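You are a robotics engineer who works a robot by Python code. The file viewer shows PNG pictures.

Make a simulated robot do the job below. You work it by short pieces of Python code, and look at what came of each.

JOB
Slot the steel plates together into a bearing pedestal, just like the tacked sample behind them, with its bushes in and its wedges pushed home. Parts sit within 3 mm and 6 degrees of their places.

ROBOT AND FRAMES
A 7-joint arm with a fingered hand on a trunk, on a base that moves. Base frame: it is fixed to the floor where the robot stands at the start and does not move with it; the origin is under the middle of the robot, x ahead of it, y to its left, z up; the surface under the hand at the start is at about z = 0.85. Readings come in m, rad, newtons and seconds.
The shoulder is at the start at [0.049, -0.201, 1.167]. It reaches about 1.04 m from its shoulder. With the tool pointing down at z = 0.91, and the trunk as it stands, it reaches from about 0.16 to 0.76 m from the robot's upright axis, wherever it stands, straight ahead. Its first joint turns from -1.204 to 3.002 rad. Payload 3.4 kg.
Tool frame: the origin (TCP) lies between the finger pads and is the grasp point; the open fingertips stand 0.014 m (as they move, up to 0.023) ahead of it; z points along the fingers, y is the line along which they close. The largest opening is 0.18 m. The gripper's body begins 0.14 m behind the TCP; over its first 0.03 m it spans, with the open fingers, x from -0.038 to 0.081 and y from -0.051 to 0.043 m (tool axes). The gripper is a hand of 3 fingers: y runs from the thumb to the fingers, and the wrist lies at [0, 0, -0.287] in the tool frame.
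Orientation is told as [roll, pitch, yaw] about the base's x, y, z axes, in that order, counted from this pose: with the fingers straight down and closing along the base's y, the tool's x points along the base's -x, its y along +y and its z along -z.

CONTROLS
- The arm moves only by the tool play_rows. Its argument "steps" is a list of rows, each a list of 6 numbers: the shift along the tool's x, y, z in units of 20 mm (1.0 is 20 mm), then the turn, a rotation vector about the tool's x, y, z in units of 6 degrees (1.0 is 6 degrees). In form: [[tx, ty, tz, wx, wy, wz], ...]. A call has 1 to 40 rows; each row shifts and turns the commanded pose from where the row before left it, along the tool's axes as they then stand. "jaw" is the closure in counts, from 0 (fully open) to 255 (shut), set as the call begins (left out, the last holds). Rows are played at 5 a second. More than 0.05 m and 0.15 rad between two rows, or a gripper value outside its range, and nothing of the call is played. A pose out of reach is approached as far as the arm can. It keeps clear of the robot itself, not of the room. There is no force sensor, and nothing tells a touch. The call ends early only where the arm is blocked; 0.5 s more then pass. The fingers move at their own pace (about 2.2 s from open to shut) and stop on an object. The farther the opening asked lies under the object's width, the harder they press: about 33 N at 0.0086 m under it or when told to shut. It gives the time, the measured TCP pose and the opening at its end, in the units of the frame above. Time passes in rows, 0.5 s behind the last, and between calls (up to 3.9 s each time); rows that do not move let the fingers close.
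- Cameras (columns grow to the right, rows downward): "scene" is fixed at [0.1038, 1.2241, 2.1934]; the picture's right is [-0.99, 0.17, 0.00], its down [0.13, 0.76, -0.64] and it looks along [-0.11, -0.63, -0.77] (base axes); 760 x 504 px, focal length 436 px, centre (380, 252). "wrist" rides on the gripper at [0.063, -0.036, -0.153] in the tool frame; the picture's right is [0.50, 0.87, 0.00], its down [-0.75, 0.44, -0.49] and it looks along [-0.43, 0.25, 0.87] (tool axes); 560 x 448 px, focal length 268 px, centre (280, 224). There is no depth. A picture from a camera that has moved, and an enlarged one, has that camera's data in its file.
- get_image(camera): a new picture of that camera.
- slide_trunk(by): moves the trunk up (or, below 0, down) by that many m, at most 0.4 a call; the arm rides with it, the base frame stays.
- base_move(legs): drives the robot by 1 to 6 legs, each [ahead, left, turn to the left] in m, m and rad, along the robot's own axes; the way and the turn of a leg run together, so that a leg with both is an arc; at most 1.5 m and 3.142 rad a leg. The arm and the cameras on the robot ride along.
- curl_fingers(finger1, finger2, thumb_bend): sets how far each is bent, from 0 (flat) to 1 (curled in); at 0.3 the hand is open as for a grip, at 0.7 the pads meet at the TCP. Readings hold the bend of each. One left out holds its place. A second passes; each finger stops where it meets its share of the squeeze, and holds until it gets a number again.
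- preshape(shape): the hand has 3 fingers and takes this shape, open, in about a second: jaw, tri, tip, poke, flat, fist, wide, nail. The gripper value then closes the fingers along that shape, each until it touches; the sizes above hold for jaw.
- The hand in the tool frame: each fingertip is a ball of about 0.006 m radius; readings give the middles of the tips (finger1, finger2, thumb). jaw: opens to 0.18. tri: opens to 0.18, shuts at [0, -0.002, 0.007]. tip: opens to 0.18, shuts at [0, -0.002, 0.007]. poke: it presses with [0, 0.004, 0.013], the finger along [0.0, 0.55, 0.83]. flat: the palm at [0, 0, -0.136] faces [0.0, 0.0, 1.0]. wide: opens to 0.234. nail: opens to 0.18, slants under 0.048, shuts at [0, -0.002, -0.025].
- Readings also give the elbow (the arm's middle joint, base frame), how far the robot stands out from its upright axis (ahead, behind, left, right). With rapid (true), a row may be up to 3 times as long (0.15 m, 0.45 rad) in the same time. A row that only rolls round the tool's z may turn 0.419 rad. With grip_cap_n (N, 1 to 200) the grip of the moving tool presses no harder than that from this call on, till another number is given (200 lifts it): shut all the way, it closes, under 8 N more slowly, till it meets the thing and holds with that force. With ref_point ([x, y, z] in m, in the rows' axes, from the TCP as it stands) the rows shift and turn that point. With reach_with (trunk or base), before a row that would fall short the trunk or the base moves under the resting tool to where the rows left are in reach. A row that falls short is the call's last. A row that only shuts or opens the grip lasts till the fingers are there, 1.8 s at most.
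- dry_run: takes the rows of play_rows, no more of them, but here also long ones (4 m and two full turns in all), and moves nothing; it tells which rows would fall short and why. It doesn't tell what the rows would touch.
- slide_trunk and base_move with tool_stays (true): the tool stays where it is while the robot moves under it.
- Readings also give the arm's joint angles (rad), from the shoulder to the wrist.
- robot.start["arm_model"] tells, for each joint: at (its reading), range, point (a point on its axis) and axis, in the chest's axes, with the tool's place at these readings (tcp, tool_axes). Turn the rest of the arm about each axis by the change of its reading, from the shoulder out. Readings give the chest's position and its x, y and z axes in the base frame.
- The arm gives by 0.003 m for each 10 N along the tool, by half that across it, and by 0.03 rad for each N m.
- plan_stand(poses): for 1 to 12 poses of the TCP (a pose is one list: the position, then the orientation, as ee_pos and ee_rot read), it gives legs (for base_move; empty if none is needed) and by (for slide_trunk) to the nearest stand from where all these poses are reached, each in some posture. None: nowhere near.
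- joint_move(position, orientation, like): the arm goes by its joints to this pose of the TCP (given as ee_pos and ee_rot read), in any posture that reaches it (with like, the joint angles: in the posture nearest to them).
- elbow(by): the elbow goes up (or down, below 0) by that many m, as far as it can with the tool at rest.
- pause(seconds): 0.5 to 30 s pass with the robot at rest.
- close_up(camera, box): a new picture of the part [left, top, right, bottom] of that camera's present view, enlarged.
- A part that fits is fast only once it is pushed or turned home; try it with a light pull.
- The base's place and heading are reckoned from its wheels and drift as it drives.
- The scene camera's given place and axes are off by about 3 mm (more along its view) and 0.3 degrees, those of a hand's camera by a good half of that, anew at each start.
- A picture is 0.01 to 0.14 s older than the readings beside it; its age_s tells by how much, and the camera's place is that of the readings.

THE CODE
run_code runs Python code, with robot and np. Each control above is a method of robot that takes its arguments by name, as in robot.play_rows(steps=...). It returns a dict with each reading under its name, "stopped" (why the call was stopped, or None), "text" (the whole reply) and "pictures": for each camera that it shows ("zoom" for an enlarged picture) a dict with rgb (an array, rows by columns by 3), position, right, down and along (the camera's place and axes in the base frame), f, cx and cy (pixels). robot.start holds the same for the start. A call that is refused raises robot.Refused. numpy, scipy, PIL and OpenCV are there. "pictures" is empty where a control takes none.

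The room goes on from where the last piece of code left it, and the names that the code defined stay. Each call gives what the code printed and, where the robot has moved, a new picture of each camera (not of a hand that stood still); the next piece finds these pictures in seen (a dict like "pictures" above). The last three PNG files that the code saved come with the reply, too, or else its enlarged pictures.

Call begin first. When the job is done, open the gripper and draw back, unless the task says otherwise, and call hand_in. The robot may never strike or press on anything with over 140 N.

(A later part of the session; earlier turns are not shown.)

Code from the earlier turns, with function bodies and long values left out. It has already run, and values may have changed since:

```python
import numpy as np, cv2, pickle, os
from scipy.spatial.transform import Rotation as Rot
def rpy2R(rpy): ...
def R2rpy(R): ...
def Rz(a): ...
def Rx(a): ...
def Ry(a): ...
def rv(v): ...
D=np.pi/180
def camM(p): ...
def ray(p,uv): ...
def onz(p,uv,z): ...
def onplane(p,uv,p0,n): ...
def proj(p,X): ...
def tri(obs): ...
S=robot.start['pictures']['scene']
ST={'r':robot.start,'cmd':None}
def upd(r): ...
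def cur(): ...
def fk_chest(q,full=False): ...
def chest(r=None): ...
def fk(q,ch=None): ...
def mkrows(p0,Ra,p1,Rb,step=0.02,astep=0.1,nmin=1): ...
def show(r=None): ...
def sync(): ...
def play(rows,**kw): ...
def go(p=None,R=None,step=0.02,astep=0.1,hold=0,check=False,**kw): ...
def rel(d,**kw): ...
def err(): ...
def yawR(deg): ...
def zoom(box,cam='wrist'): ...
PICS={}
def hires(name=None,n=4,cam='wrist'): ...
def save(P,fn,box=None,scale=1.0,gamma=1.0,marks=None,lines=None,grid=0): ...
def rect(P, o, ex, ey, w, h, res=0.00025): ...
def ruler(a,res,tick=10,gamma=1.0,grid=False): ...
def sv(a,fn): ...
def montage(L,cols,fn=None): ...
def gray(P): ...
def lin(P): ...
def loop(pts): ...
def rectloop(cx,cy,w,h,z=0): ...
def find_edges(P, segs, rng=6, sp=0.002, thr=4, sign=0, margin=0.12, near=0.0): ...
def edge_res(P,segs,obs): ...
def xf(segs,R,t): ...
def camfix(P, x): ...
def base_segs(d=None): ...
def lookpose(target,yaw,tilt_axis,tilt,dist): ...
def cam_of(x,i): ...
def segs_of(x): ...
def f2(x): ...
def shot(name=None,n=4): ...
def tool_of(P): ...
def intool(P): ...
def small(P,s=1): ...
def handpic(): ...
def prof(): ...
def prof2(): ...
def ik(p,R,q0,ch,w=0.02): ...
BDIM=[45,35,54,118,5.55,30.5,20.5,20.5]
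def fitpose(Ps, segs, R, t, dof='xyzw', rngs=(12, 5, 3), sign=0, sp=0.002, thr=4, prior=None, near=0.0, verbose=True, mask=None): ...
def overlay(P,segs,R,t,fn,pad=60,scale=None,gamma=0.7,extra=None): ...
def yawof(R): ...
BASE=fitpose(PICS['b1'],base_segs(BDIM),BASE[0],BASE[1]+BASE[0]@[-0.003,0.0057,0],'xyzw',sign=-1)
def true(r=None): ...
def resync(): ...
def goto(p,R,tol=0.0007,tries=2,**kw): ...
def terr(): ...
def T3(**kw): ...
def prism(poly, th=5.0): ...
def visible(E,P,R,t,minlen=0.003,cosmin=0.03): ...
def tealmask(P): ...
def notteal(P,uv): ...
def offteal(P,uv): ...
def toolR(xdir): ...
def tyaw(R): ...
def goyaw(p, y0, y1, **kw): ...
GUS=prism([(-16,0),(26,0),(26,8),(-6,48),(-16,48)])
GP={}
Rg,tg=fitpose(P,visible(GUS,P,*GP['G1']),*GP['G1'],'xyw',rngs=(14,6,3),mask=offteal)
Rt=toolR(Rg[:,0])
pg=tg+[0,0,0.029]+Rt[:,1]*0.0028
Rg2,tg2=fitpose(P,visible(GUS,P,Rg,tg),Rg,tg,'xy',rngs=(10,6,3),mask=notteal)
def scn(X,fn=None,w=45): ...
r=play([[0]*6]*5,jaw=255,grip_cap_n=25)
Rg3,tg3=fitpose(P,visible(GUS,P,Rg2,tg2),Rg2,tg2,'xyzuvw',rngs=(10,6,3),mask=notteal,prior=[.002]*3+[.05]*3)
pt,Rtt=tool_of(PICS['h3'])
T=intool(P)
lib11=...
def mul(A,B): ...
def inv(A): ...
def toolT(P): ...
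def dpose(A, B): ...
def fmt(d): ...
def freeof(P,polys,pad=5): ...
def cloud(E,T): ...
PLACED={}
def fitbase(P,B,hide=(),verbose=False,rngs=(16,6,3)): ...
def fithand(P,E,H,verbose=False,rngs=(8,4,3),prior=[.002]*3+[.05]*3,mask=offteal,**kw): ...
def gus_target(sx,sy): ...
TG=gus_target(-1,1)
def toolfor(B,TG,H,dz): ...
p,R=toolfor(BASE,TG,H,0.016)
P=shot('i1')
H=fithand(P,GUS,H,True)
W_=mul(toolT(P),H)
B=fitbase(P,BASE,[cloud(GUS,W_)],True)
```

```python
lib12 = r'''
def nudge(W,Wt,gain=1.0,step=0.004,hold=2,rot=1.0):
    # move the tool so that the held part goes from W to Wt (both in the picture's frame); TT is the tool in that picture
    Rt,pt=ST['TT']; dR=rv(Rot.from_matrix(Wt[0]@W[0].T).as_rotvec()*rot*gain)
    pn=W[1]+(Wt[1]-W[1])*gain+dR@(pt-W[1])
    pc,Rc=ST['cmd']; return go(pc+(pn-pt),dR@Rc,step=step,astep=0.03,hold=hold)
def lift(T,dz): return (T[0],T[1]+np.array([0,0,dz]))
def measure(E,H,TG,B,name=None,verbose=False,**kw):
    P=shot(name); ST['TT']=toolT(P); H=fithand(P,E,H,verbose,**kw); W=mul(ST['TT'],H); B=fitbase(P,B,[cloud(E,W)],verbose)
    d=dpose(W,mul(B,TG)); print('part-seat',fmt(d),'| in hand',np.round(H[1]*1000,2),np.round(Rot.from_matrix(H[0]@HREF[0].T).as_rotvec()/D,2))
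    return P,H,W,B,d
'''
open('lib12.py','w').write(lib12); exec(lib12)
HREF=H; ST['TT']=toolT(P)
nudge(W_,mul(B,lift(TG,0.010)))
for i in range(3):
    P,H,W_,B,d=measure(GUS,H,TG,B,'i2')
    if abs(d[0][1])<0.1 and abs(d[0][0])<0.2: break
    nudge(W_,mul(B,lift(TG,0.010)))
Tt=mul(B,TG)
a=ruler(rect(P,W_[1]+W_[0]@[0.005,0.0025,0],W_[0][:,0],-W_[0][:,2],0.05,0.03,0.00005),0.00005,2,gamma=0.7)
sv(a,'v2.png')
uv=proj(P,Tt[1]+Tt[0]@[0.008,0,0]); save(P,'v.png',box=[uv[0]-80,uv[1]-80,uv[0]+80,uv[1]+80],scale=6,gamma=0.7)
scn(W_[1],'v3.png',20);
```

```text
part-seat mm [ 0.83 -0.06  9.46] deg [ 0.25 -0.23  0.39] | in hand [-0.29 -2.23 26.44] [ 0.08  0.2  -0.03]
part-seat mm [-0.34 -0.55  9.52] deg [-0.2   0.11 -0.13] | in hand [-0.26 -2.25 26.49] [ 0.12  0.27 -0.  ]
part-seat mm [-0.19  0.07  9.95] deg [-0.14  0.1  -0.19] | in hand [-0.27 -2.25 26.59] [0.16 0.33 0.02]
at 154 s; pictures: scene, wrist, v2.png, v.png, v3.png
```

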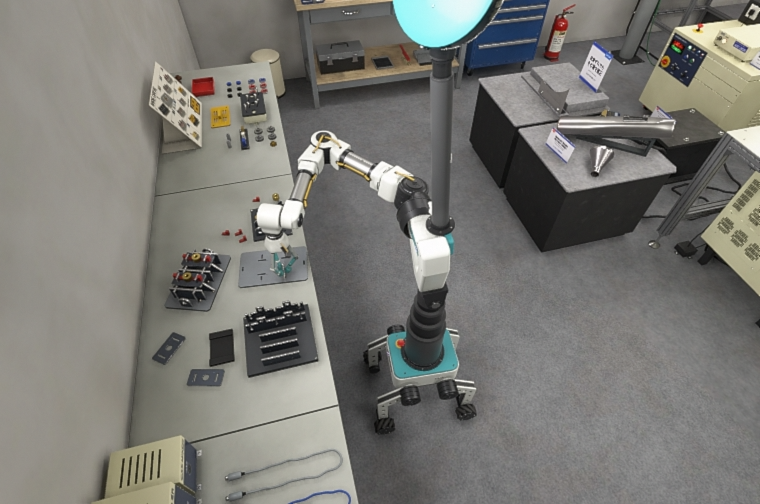

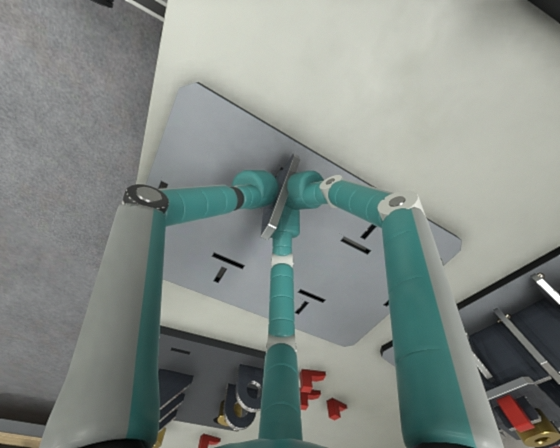

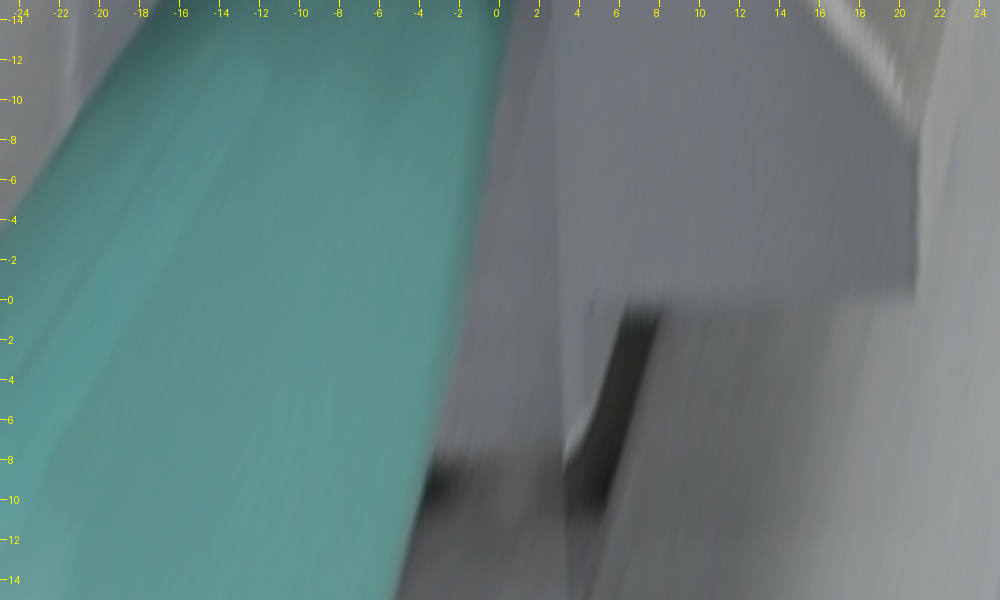

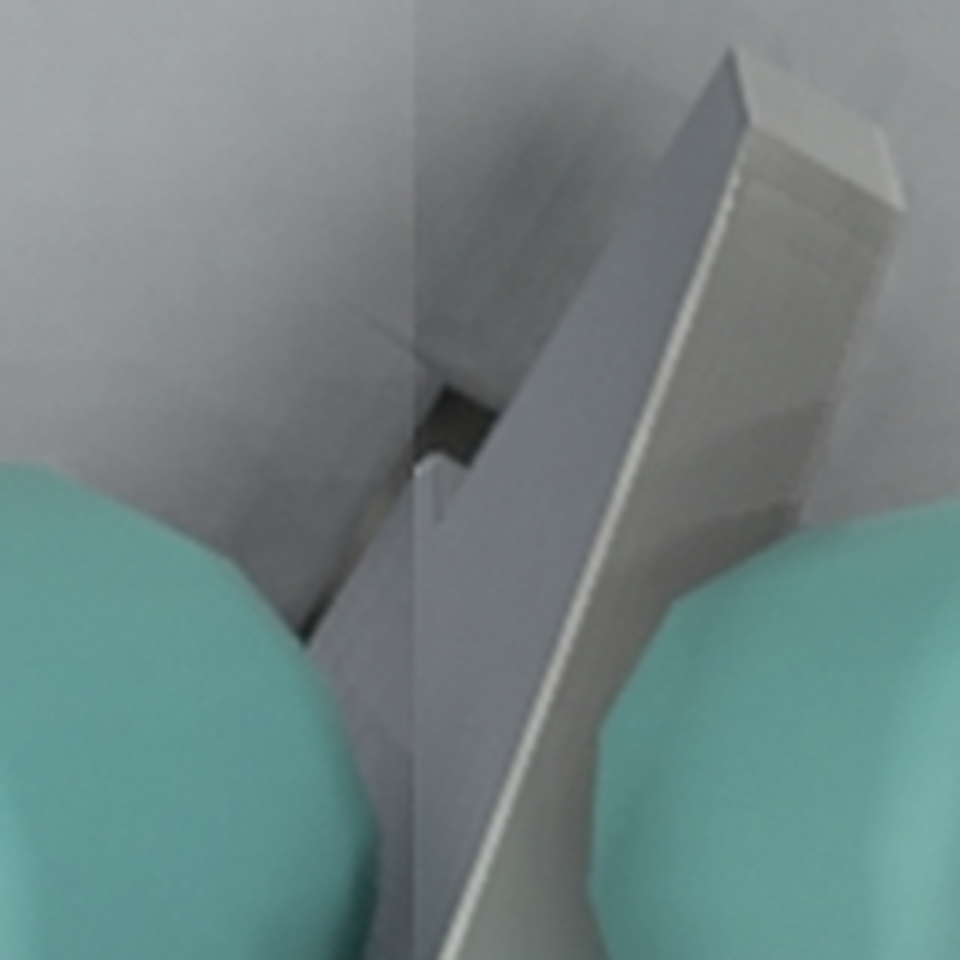

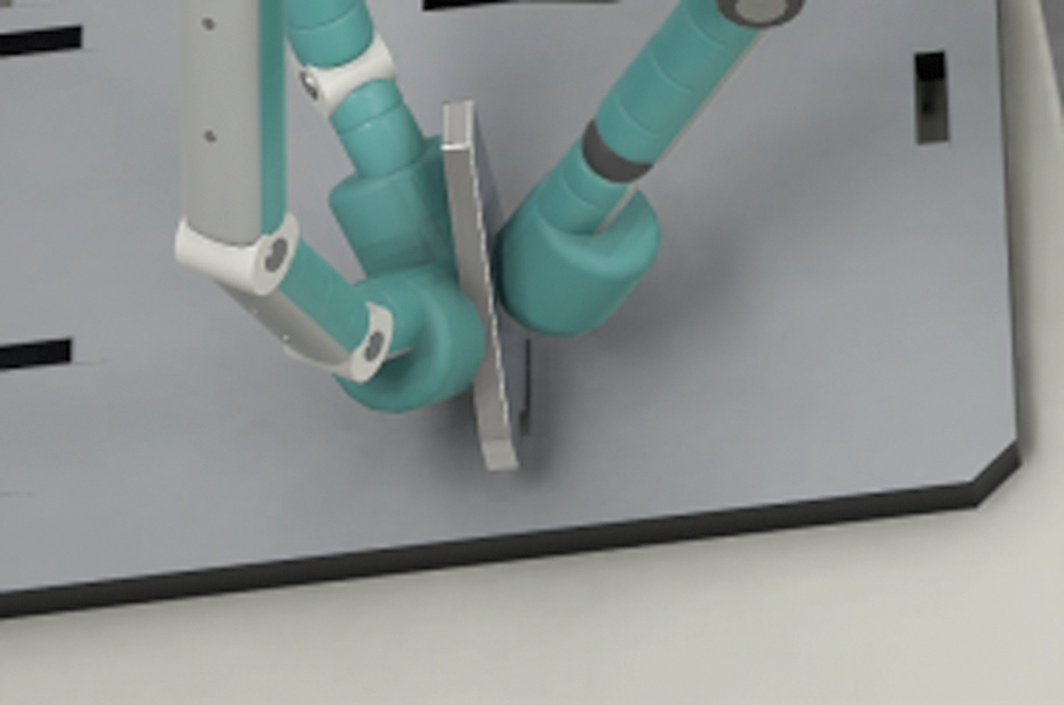

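```python
for dz in (0.008,0.006,0.003):
    nudge(W_,mul(B,lift(TG,dz)),step=0.001)
    P,H,W_,B,d=measure(GUS,H,TG,B,'i3')
    if d[0][2]>dz*1000+0.9: print('hangs'); break
uv=proj(P,Tt[1]+Tt[0]@[0.008,0,0]); save(P,'v.png',box=[uv[0]-80,uv[1]-80,uv[0]+80,uv[1]+80],scale=5,gamma=0.7)
```

```text
part-seat mm [ 0.87 -0.07  7.21] deg [ 0.2  -0.36  0.25] | in hand [-0.29 -2.23 26.54] [ 0.11  0.24 -0.03]
part-seat mm [0.58 0.88 7.26] deg [-0.09  0.24  0.17] | in hand [-0.29 -2.24 26.55] [ 0.14  0.27 -0.01]
hangs
at 156 s; pictures: scene, wrist, v.png
```

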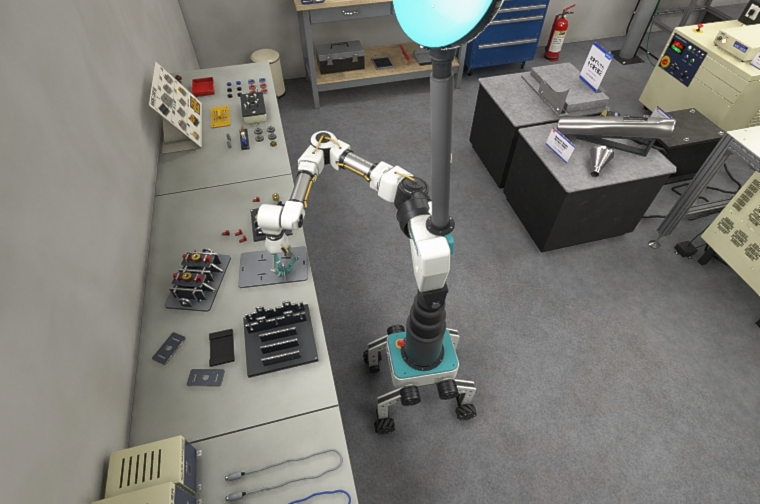

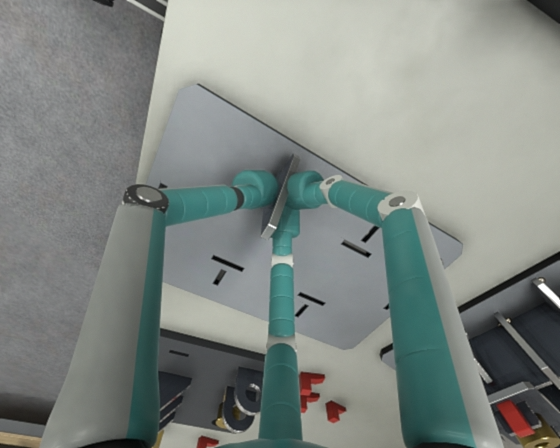

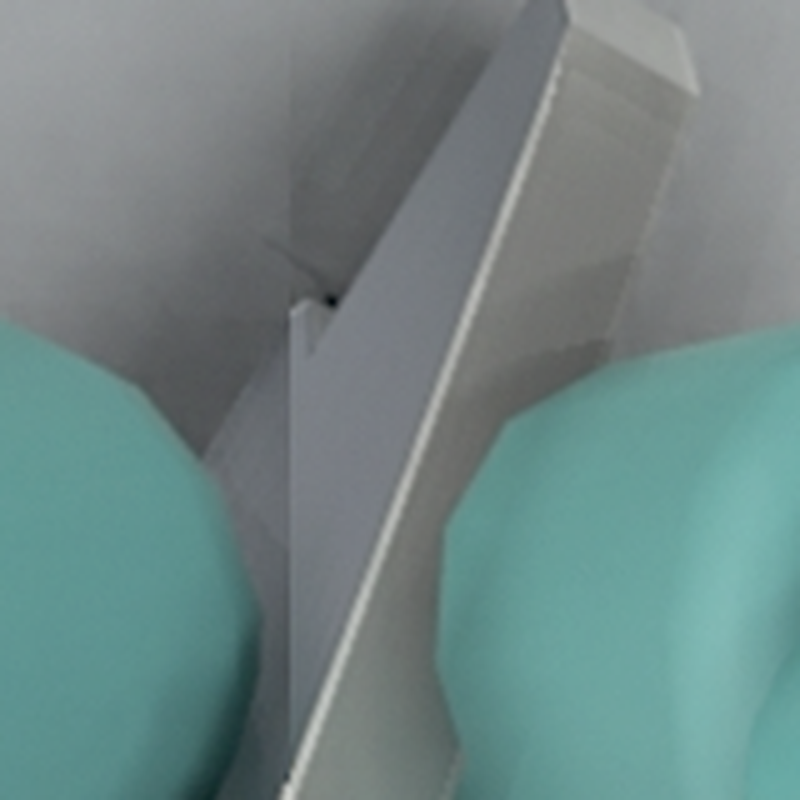

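```python
lib13 = r'''
def hires(name=None,n=4,cam='wrist'):
    Wd,H=560,448
    lo=robot.get_image(camera=cam)['pictures'][cam]['rgb'].astype(float)
    out=np.zeros((H*n,Wd*n,3),np.uint8); w,h=Wd//n,H//n
    boxes=[(j*w,i*h) for i in range(n) for j in range(n)]+([(210,132)] if n==4 else [])
    for k,(x,y) in enumerate(boxes):
        z=zoom([x,y,x+w,y+h],cam); a=z['rgb'].astype(float)
        sm=cv2.resize(a,(w,h),interpolation=cv2.INTER_AREA); ref=lo[y:y+h,x:x+w]; ok=(sm.max(2)<235)&(ref.max(2)<235)
        g=ref[ok].sum(0)/sm[ok].sum(0) if ok.sum()>200 else 1
        out[y*n:y*n+H,x*n:x*n+Wd]=np.clip(a*g,0,255)
        if k==0: P=dict(z)
    P['rgb']=out; P['tool']=cur(); P['tips']=ST['r']['fingertips']; P['q']=ST['r']['joint angles']
    return P
def shift(Tt,d,step=0.0005,hold=1):
    return rel(Tt[0]@(np.array(d,float)/1000),step=step,hold=hold)
'''
open('lib13.py','w').write(lib13); exec(lib13)
for i in range(5):
    shift(Tt,[-0.15,-0.35,0])
    P,H,W_,B,d=measure(GUS,H,TG,B,'i3')
    if d[0][2]<6.7: break
uv=proj(P,Tt[1]+Tt[0]@[0.008,0,0]); save(P,'v.png',box=[uv[0]-80,uv[1]-80,uv[0]+80,uv[1]+80],scale=5,gamma=0.7)
```

```text
part-seat mm [0.58 1.16 7.14] deg [-0.11  0.3   0.17] | in hand [-0.29 -2.24 26.46] [ 0.11  0.2  -0.01]
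part-seat mm [0.57 1.16 7.38] deg [-0.17  0.41  0.21] | in hand [-0.26 -2.26 26.22] [ 0.05  0.07 -0.06]
part-seat mm [-0.29  0.17  6.99] deg [-0.09  0.16  0.2 ] | in hand [-0.26 -2.25 26.52] [ 0.14  0.31 -0.02]
part-seat mm [-1.04  0.03  6.8 ] deg [-0.05  0.1   0.19] | in hand [-0.26 -2.24 26.61] [ 0.15  0.37 -0.02]
part-seat mm [-1.36 -1.08  7.56] deg [-0.07  0.11  0.16] | in hand [-0.26 -2.24 26.6 ] [ 0.16  0.35 -0.01]
at 159 s; pictures: scene, wrist, v.png
```

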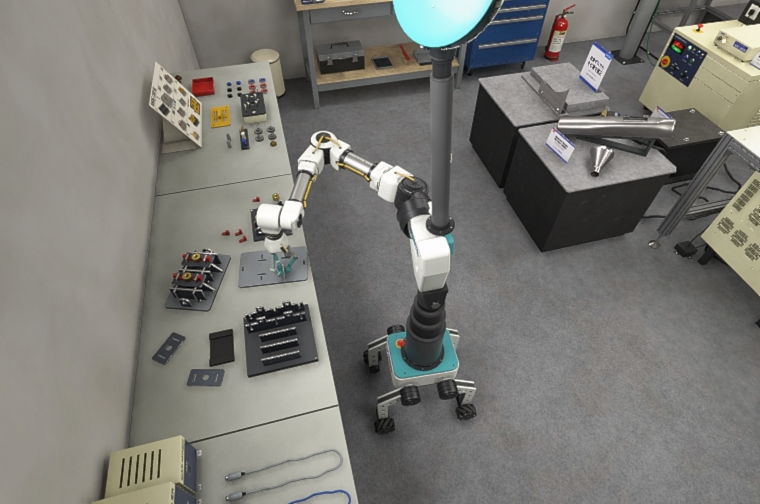

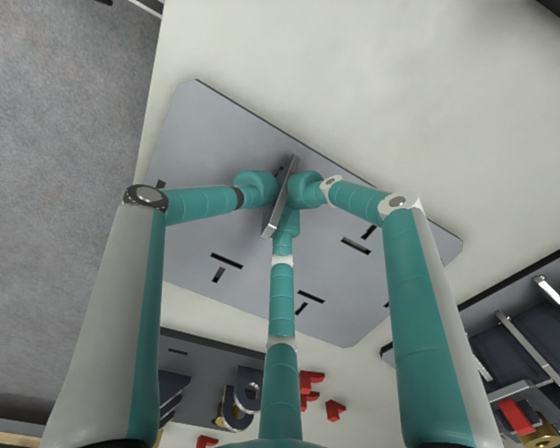

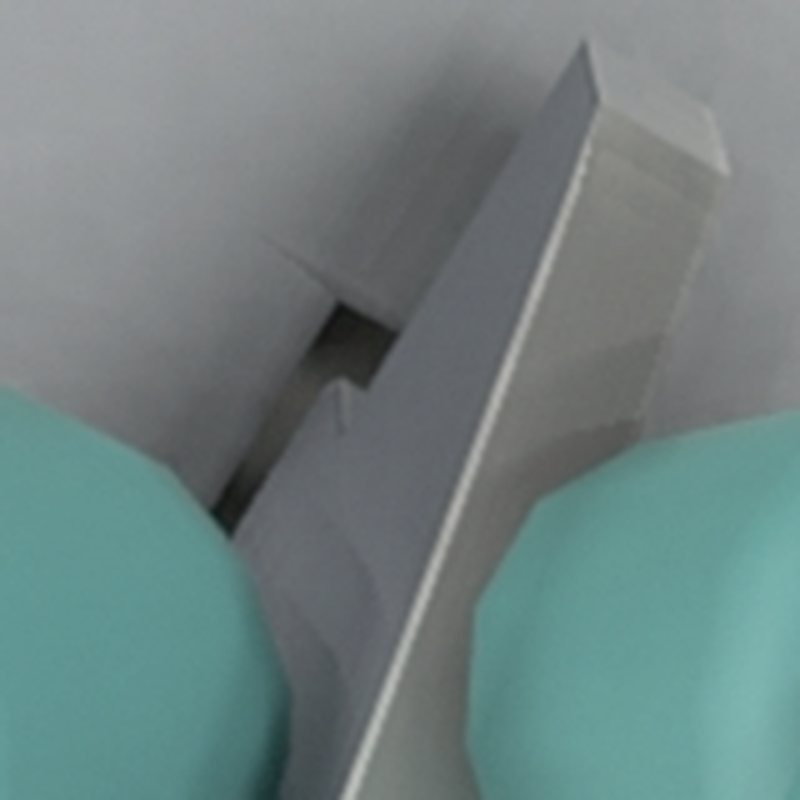

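```python
shift(Tt,[1.2,0.3,-0.5],hold=0); shift(Tt,[0,0,-2.0],hold=1)
P,H,W_,B,d=measure(GUS,H,TG,B,'i3')
for i in range(4):
    if d[0][2]<6.3: break
    shift(Tt,[-d[0][0]*0.7,-d[0][1]-0.3*np.sign(d[0][1]),0],step=0.0003)
    P,H,W_,B,d=measure(GUS,H,TG,B,'i3')
uv=proj(P,Tt[1]+Tt[0]@[0.008,0,0]); save(P,'v.png',box=[uv[0]-80,uv[1]-80,uv[0]+80,uv[1]+80],scale=5,gamma=0.7)
```

```text
part-seat mm [ 0.61 -0.18  5.  ] deg [-0.22  0.5   0.2 ] | in hand [-0.24 -2.29 26.06] [ 0.08 -0.04 -0.01]
at 161 s; pictures: scene, wrist, v.png
```

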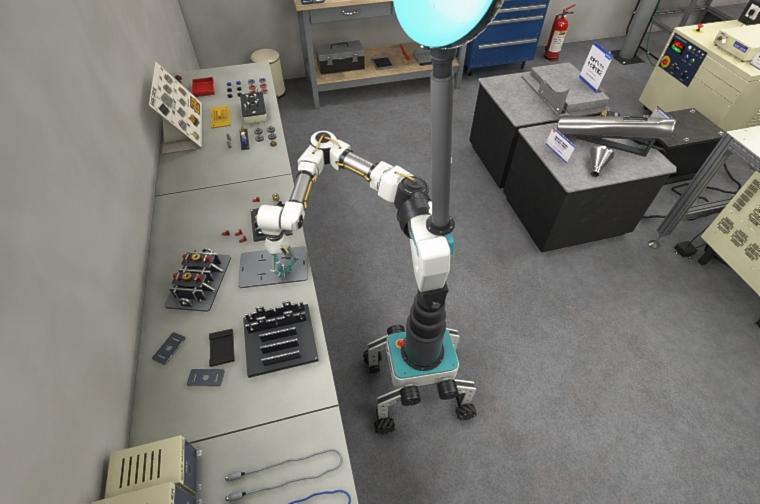

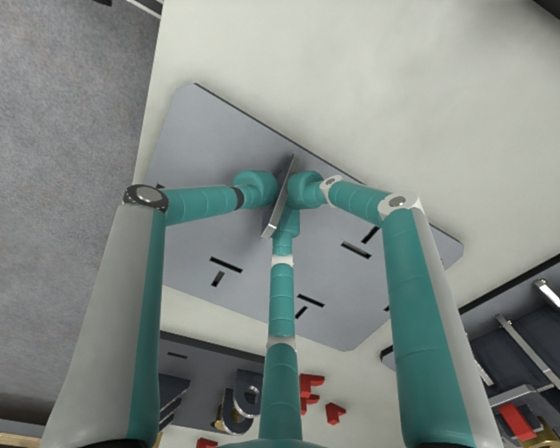

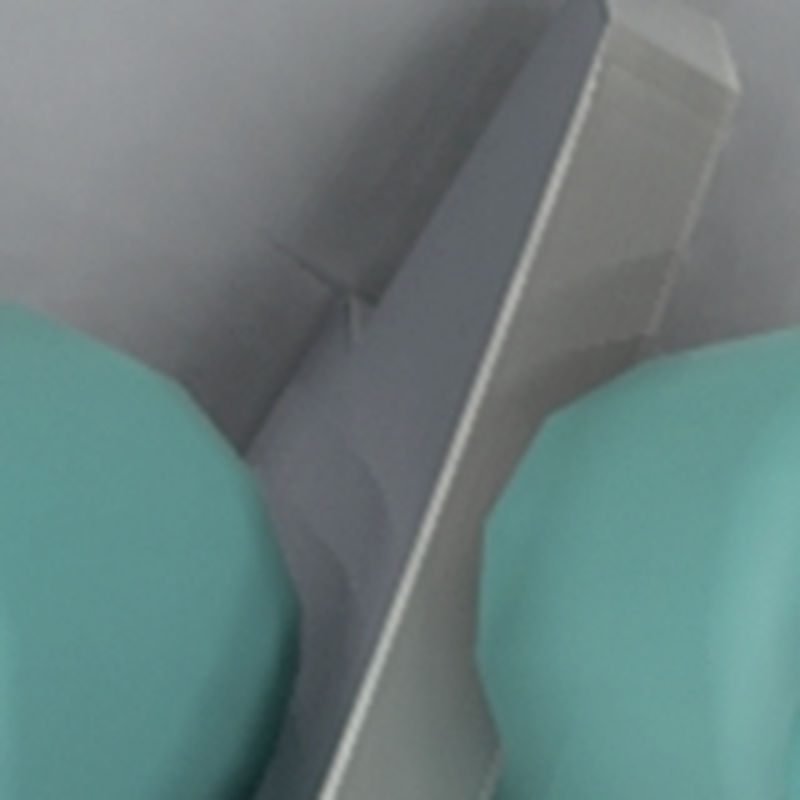

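```python
shift(Tt,[-0.4,0.1,-2.5],step=0.001); P,H,W_,B,d=measure(GUS,H,TG,B,'i3')
shift(Tt,[0,0,-d[0][2]-0.5],step=0.001); P,H,W_,B,d=measure(GUS,H,TG,B,'i3')
```

```text
part-seat mm [-0.36  0.01  2.08] deg [-1.47  0.21  0.32] | in hand [-0.14 -1.72 26.06] [-1.06  0.22 -0.07]
part-seat mm [ 0.01 -0.79 -0.37] deg [0.01 1.54 0.33] | in hand [-0.53 -2.35 25.7 ] [ 0.22 -1.01 -0.18]
at 163 s; pictures: scene, wrist, 807_zoom.png, 808_zoom.png, 809_zoom.png
```

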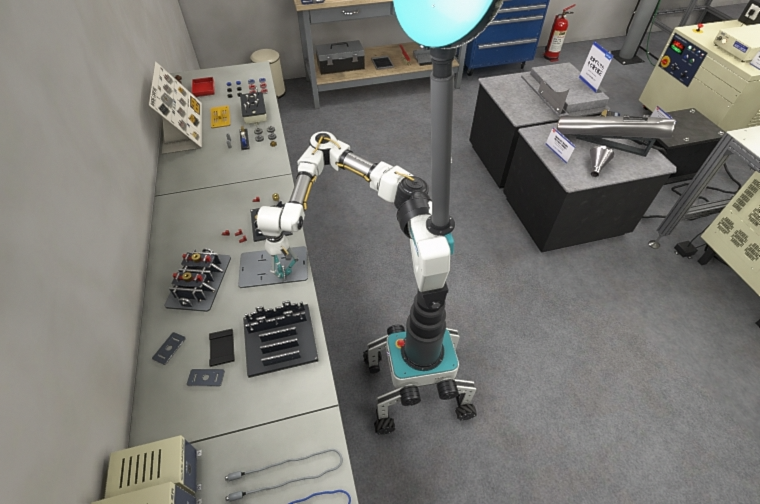

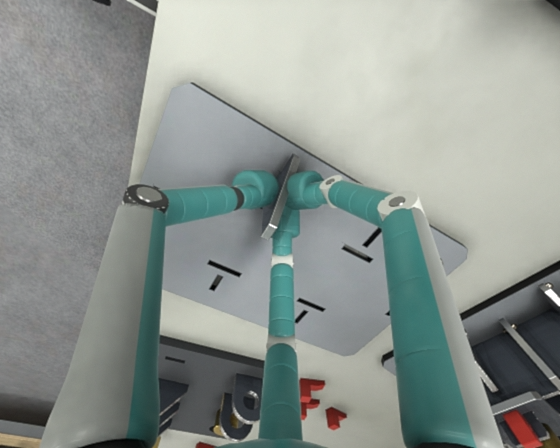

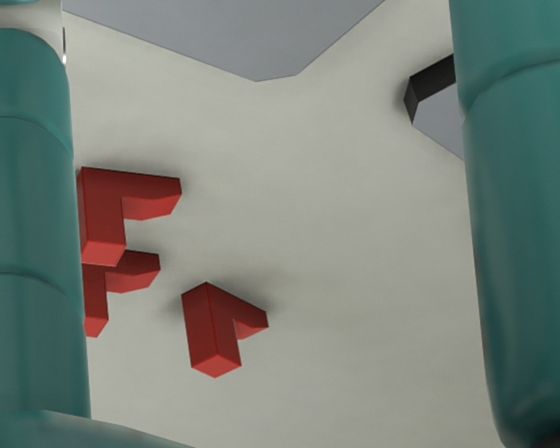

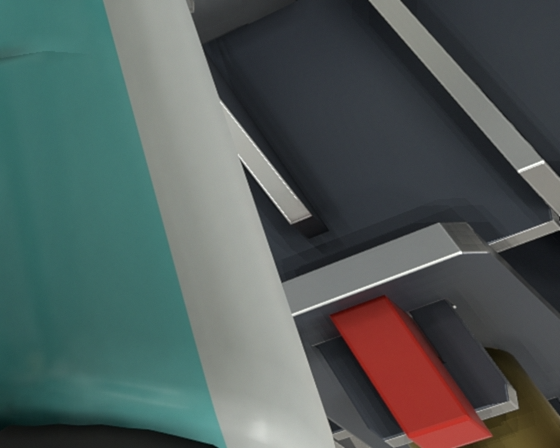

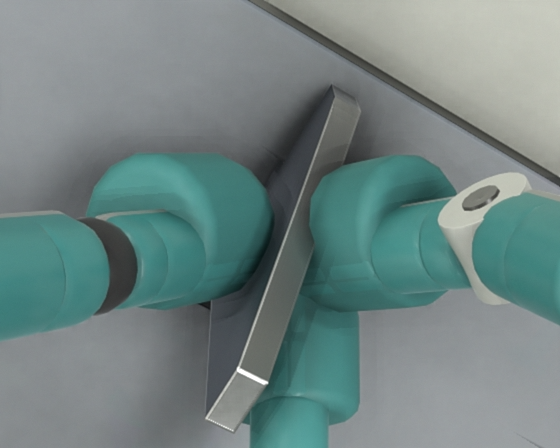

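```python
r=play([[0]*6]*4,jaw=220); print(r['fingertips'])
rel([0,0,0.06],step=0.01,hold=2)
P=shot('i4'); PLACED['G1']=(GUS,TG); B=fitbase(P,B,verbose=True)
W_=fitpose(P,visible(GUS,P,*mul(B,TG)),*mul(B,TG),'xyzuvw',rngs=(6,4,3),mask=offteal,prior=[.002]*3+[.05]*3)
print(fmt(dpose(W_,mul(B,TG))), 'base',B[1],yawof(B[0]))
overlay(P,visible(GUS,P,*mul(B,TG)),*mul(B,TG),'v.png',pad=100)
import shutil; print(shutil.disk_usage('.').free/1e9)
```

```text
[[0.0158, 0.0092, 0.0072], [-0.0165, 0.0085, 0.0073], [-0.0006, -0.018, 0.0075]]
fit d(mm) [ 0.06 -0.1  -0.26] turn° [-0.06 -0.01 -0.01] n [217] inl 0.91 med 0.14
fit d(mm) [ 0.2   0.01 -3.64] turn° [ 0.96 -1.07 -0.62] n [109] inl 0.94 med 0.33
mm [ 0.02 -0.2  -3.64] deg [ 0.96 -1.07 -0.62] base [0.3269 0.1219 0.8571] -1.6970251405208159
85.086527488
at 166 s; pictures: scene, wrist, v.png
```

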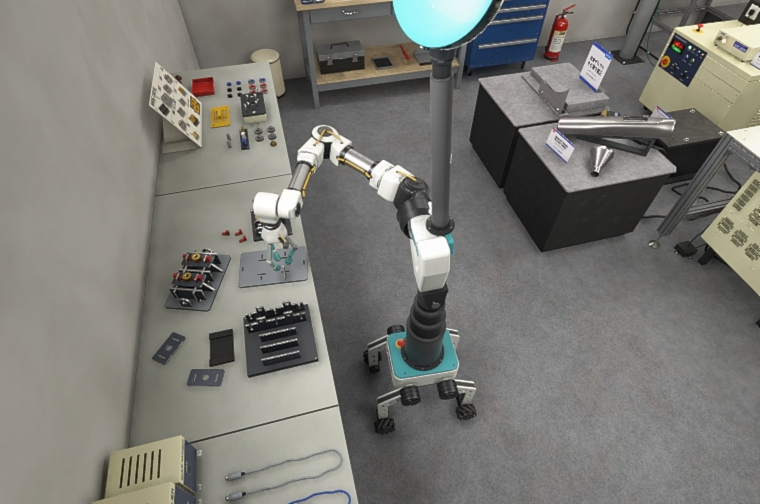

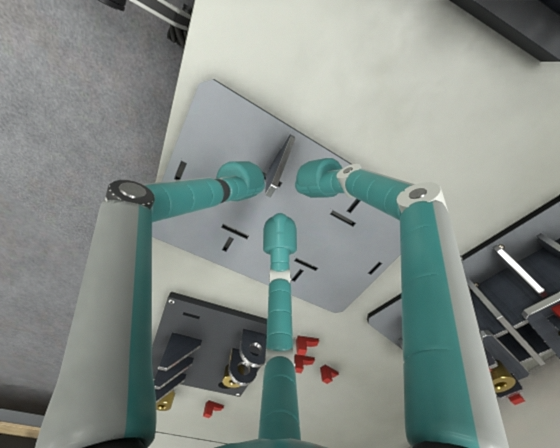

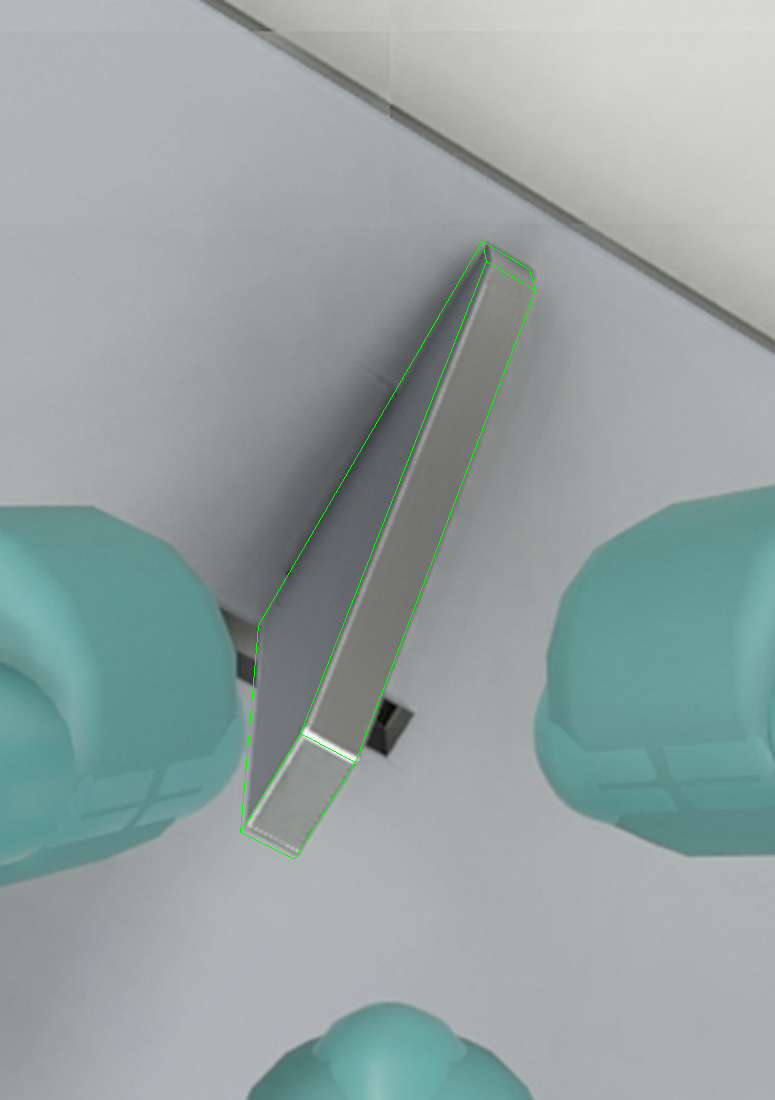

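```python
lib14 = r'''
def pick(E,T0,goff,Rt,jaw_open=226,cap=25,hover=0.05,fitdof='xyw',tol=0.0012):
    # goff: the part's origin in the tool frame when gripped
    pg=T0[1]-Rt@np.array(goff); Rrel=T0[0].T@Rt
    resync(); go(pg+[0,0,hover],Rt,hold=2,jaw=jaw_open,check=True)
    P=shot('p1'); T=fitpose(P,visible(E,P,*T0),*T0,fitdof,rngs=(16,6,3),mask=offteal,prior=[.005]*3+[.01]*3)
    if np.linalg.norm(T[1]-T0[1])>0.005: raise RuntimeError('far')
    ST['cmd']=tool_of(P); Rt=T[0]@Rrel; pg=T[1]-Rt@np.array(goff)
    go(pg+[0,0,min(0.03,hover)],Rt,step=0.01); go(pg,Rt,step=0.008,hold=2)
    for i in range(3):
        P=shot('p2'); T=fitpose(P,visible(E,P,*T),*T,'xy',rngs=(12,6,3),mask=offteal,verbose=False)
        H=mul(inv(toolT(P)),T); e=H[1]-np.array(goff); print('in tool, off by',np.round(e*1000,1))
        if abs(e[1])<tol*0.6 and abs(e[0])<tol and abs(e[2])<1.5*tol: break
        if np.linalg.norm(e)>0.006: raise RuntimeError('far')
        if i<2: rel(toolT(P)[0]@e,step=0.002,hold=2)
    return H
def grip(E,H,cap=25,up=0.055,slow=0.012,jaw=255,dz=0.002):
    r=play([[0]*6]*5,jaw=jaw,grip_cap_n=cap); print('tips',r['fingertips'],r['grip_width'])
    rel([0,0,slow],step=0.003); rel([0,0,up-slow],step=0.01,hold=2)
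    P=shot('p3'); H=fithand(P,E,(H[0],H[1]-[0,0,dz]),True,rngs=(14,6,3),prior=HP)
    T=intool(P); overlay(T,visible(E,T,*H),*H,'v.png',pad=100)
    return H
HP=[.002,.002,.0003]+[.05]*3
def align(E,H,TG,B,dzs,tolx=0.8,toly=0.5,**kw):
    global HREF
    HREF=H; kw.setdefault('prior',HP)
    P,H,W,B,d=measure(E,H,TG,B,'i1',**kw)
    for k,dz in enumerate(dzs):
        nudge(W,mul(B,lift(TG,dz)),rot=1.0 if np.abs(d[1]).max()>0.35 else 0.0)
        P,H,W,B,d=measure(E,H,TG,B,'i2',**kw)
    for k in range(3):
        if abs(d[0][0])<tolx and abs(d[0][1])<toly: break
        nudge(W,mul(B,lift(TG,dzs[-1])),rot=0.0,gain=0.8)
        P,H,W,B,d=measure(E,H,TG,B,'i2',**kw)
    return P,H,W,B,d
def enter(E,H,TG,B,d,entry,pre=2.5,n=6,**kw):
    kw.setdefault('prior',HP); Tt=mul(B,TG)
    shift(Tt,[-d[0][0]*.5,-d[0][1]*.5,entry-pre-d[0][2]],step=0.001,hold=2)
    for i in range(n+1):
        P,H,W,B,d=measure(E,H,TG,B,'i3',**kw)
        if d[0][2]<entry-1.3: return True,P,H,W,B,d
        if i==n: break
        if abs(d[0][1])<0.25 and abs(d[0][0])<1: shift(Tt,[-d[0][0]*0.7,-d[0][1],-0.7],step=0.0003,hold=2)
        else: shift(Tt,[-d[0][0]*0.7,-d[0][1]-0.3*np.sign(d[0][1]),0],step=0.0003,hold=2)
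    return False,P,H,W,B,d
def seat(E,H,TG,B,d,over=0.5,maxstep=3.0,**kw):
    kw.setdefault('prior',HP); Tt=mul(B,TG)
    for i in range(14):
        z0=d[0][2]; s=min(z0+over,maxstep) if z0>maxstep+1 else z0+over
        hz=0.022   # height of the grip over the seat's origin
        shift(Tt,[-0.5*(d[0][0]+hz*1000*d[1][1]*D),-0.5*(d[0][1]-hz*1000*d[1][0]*D),-s],step=0.001,hold=2)
        P,H,W,B,d=measure(E,H,TG,B,'i4',**kw)
        if d[0][2]<0.6: return True,P,H,W,B,d
        if z0-d[0][2]<0.3*s: print('stuck'); break
    return False,P,H,W,B,d
def release(jaw=220,up=0.06):
    r=play([[0]*6]*4,jaw=jaw); rel([0,0,up],step=0.01,hold=2)
def checkseat(E,TG,B,fn='v.png'):
    P=shot('i5'); B=fitbase(P,B,verbose=True); Tt=mul(B,TG)
    W=fitpose(P,visible(E,P,*Tt),*Tt,'xyuw',rngs=(6,4,3),mask=offteal,prior=[.002]*3+[.05]*3)
    print('seated',fmt(dpose(W,Tt))); overlay(P,visible(E,P,*Tt),*Tt,fn,pad=100,scale=None); return B
'''
open('lib14.py','w').write(lib14); exec(lib14)
BASE=B
rel([0,0,0.02])
GOFF=[0,-0.0028,0.029]
for k in GP: GP[k]=(GP[k][0],GP[k][1]+[0.0008,-0.001,0])
T0=GP['G2']; Rt=toolR(T0[0][:,0])
go(T0[1]+[0,0,0.11],Rt,astep=0.14,step=0.025,check=True)
H=pick(GUS,T0,GOFF,Rt)
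H=grip(GUS,H)
```

```text
fit d(mm) [-0.73 -0.02  0.  ] turn° [ 0.    0.   -0.06] n [96] inl 0.80 med 0.39
in tool, off by [0.3 0.7 1.5]
tips [[0.0028, 0.0049, 0.0058], [-0.0039, 0.005, 0.0068], [-0.0002, -0.0075, 0.0053]] 0.0033
fit d(mm) [ 0.2   0.55 -0.06] turn° [ 0.87 -0.55 -0.35] n [82] inl 0.94 med 0.12
at 178 s; pictures: scene, wrist, v.png
```

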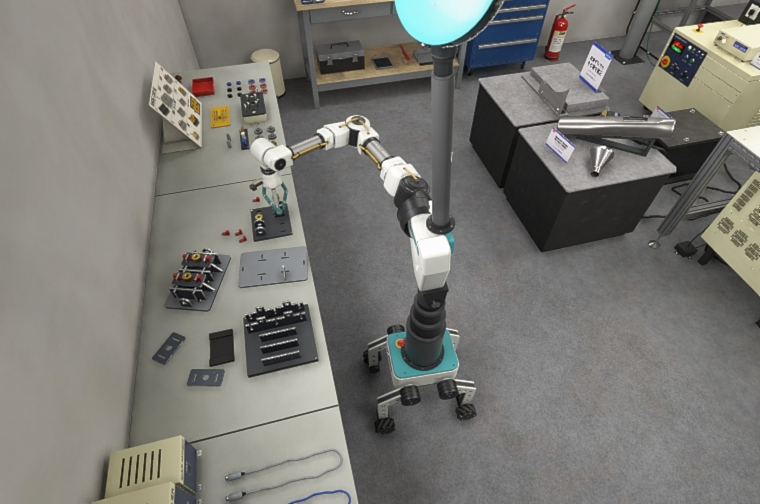

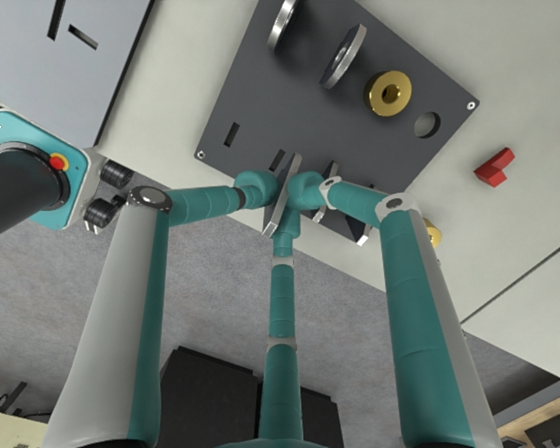

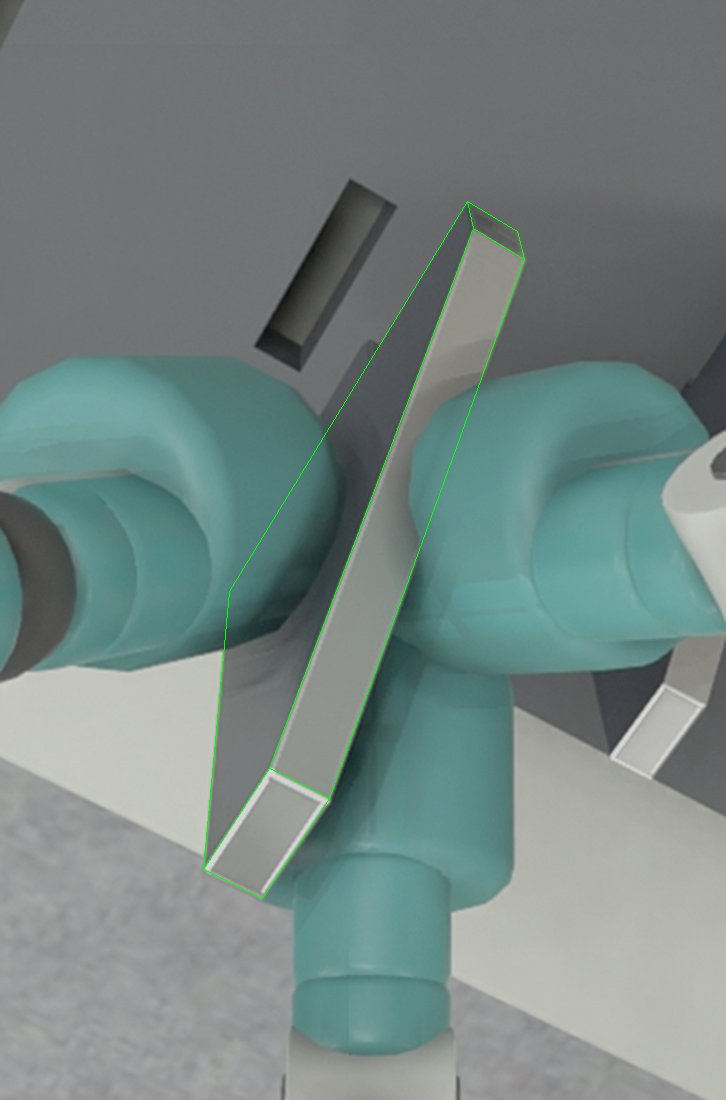

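```python
def place_small(name,E,H,TG,y0,y1,entry=7.5):
    global BASE
    rel([0,0,0.025],step=0.0125)
    p,R=toolfor(BASE,TG,H,0.08); goyaw(p,y0,y1)
    resync(); p,R=toolfor(BASE,TG,H,0.018); go(p+[0,0,0.03],R,step=0.015); go(p,R,step=0.01,hold=3); show()
    P,H,W,B,d=align(E,H,TG,BASE,[0.0105])
    ok,P,H,W,B,d=enter(E,H,TG,B,d,entry)
    if ok: ok,P,H,W,B,d=seat(E,H,TG,B,d)
    overlay(P,visible(E,P,*W),*W,'v2.png',pad=100)
    if ok:
        release(); PLACED[name]=(E,TG); BASE=checkseat(E,TG,B)
    return ok,P,H,W,B,d
TG=gus_target(1,1)
ok,P,H,W_,B,d=place_small('G2',GUS,H,TG,-175.25,-91.7); print(ok)
```

```text
t 184.2 pos [0.3741 0.1748 0.9037] rpy° [  0.86  -0.23 -91.5 ] w 0.0033 q [ 1.74  0.71 -1.63  1.77  1.61 -1.56  1.08]  
part-seat mm [ 1.25 -0.26 17.36] deg [ 0.24 -0.51  0.07] | in hand [ 0.56 -1.4  28.48] [ 0.02  0.12 -0.13]
part-seat mm [-0.21 -1.17 10.75] deg [-0.18  0.02  0.15] | in hand [ 0.54 -1.36 28.51] [-0.02  0.15 -0.17]
part-seat mm [ 0.41  0.09 10.28] deg [-0.11 -0.02  0.12] | in hand [ 0.56 -1.38 28.56] [ 0.04  0.2  -0.16]
part-seat mm [-0.06  1.78  5.42] deg [-0.19 -0.1   0.23] | in hand [ 0.62 -1.41 28.58] [ 0.22  0.42 -0.14]
part-seat mm [0.02 1.01 5.28] deg [ 4.56 -0.82  0.15] | in hand [ 0.63 -2.53 28.54] [ 4.91  0.9  -0.12]
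stuck
False
at 189 s; pictures: scene, wrist, v2.png
```

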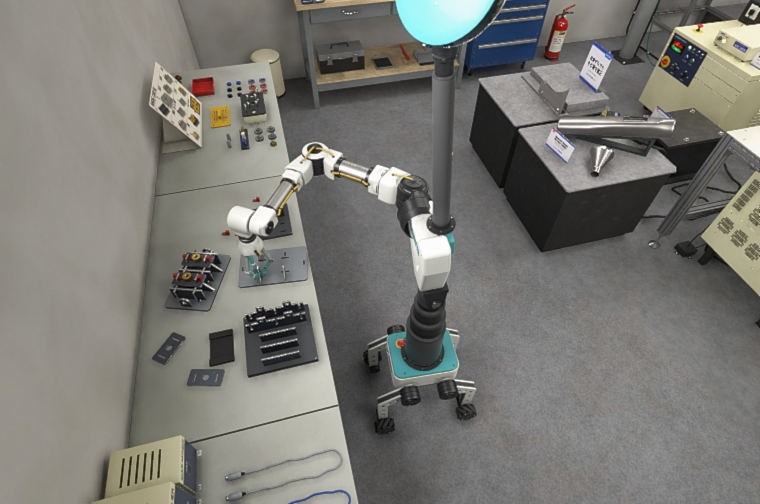

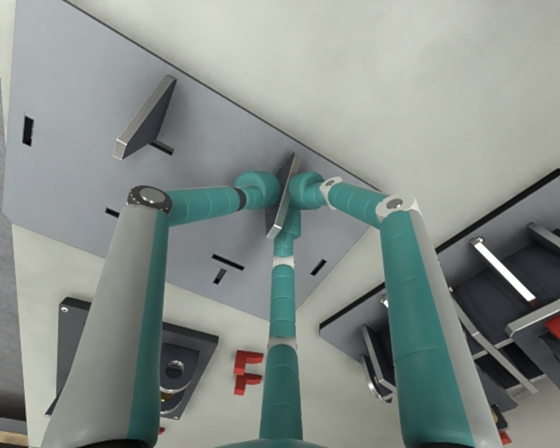

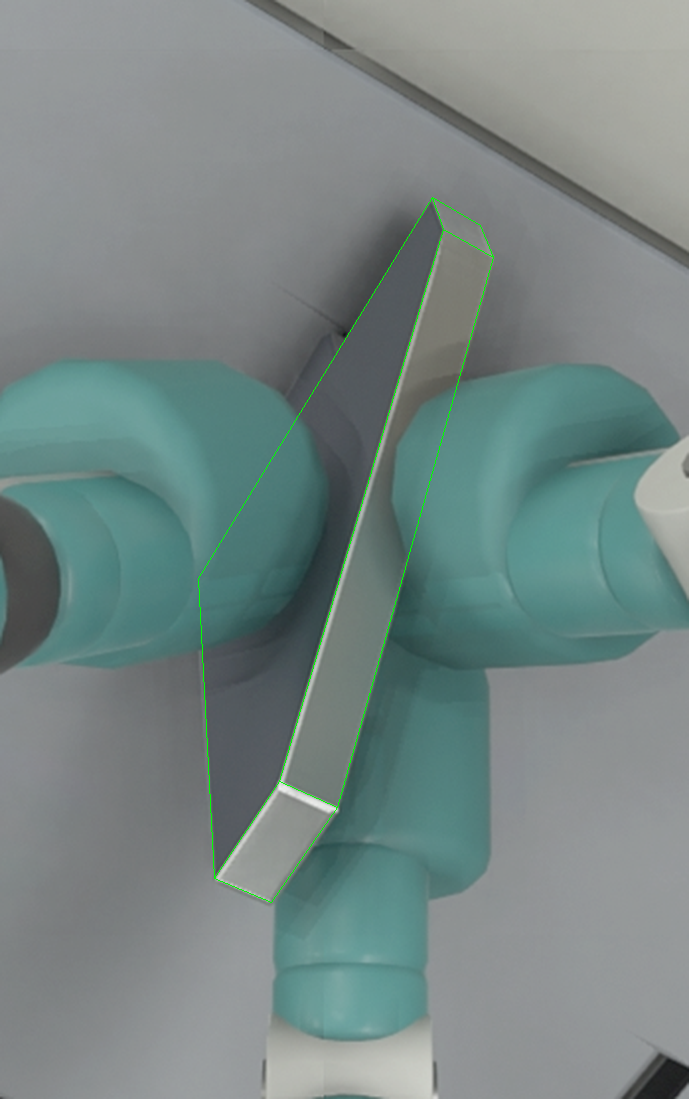

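```python
Tt=mul(B,TG); Hk=H
shift(Tt,[0,0,9],step=0.002,hold=2)
for n in ('p3','i1','i2','i3'):
    h=HREF
    for k in range(2): h=fithand(PICS[n],GUS,h,False,prior=[.002]*3+[.05]*3)
    print(n,h[1]*1000,Rot.from_matrix(h[0]@HREF[0].T).as_rotvec()/D)
H=(H[0],H[1]-[0,0,0.002])
P,H,W_,B,d=measure(GUS,H,TG,B,'i2',rngs=(20,8,4,3))
overlay(P,visible(GUS,P,*W_),*W_,'v2.png',pad=100)
```

```text
p3 [ 0.5167 -1.5957 27.9131] [-0.1182 -0.29   -0.0565]
i1 [ 0.5062 -1.3639 28.8814] [ 0.1044  0.3469 -0.0897]
i2 [ 0.518  -1.3558 28.9815] [ 0.1449  0.4524 -0.1137]
i3 [ 0.5876 -1.3898 28.7909] [ 0.2657  0.5406 -0.1184]
part-seat mm [-0.76  1.07 10.13] deg [2.8  0.02 0.16] | in hand [ 0.54 -2.08 28.56] [ 3.29  0.35 -0.07]
at 191 s; pictures: scene, wrist, v2.png
```

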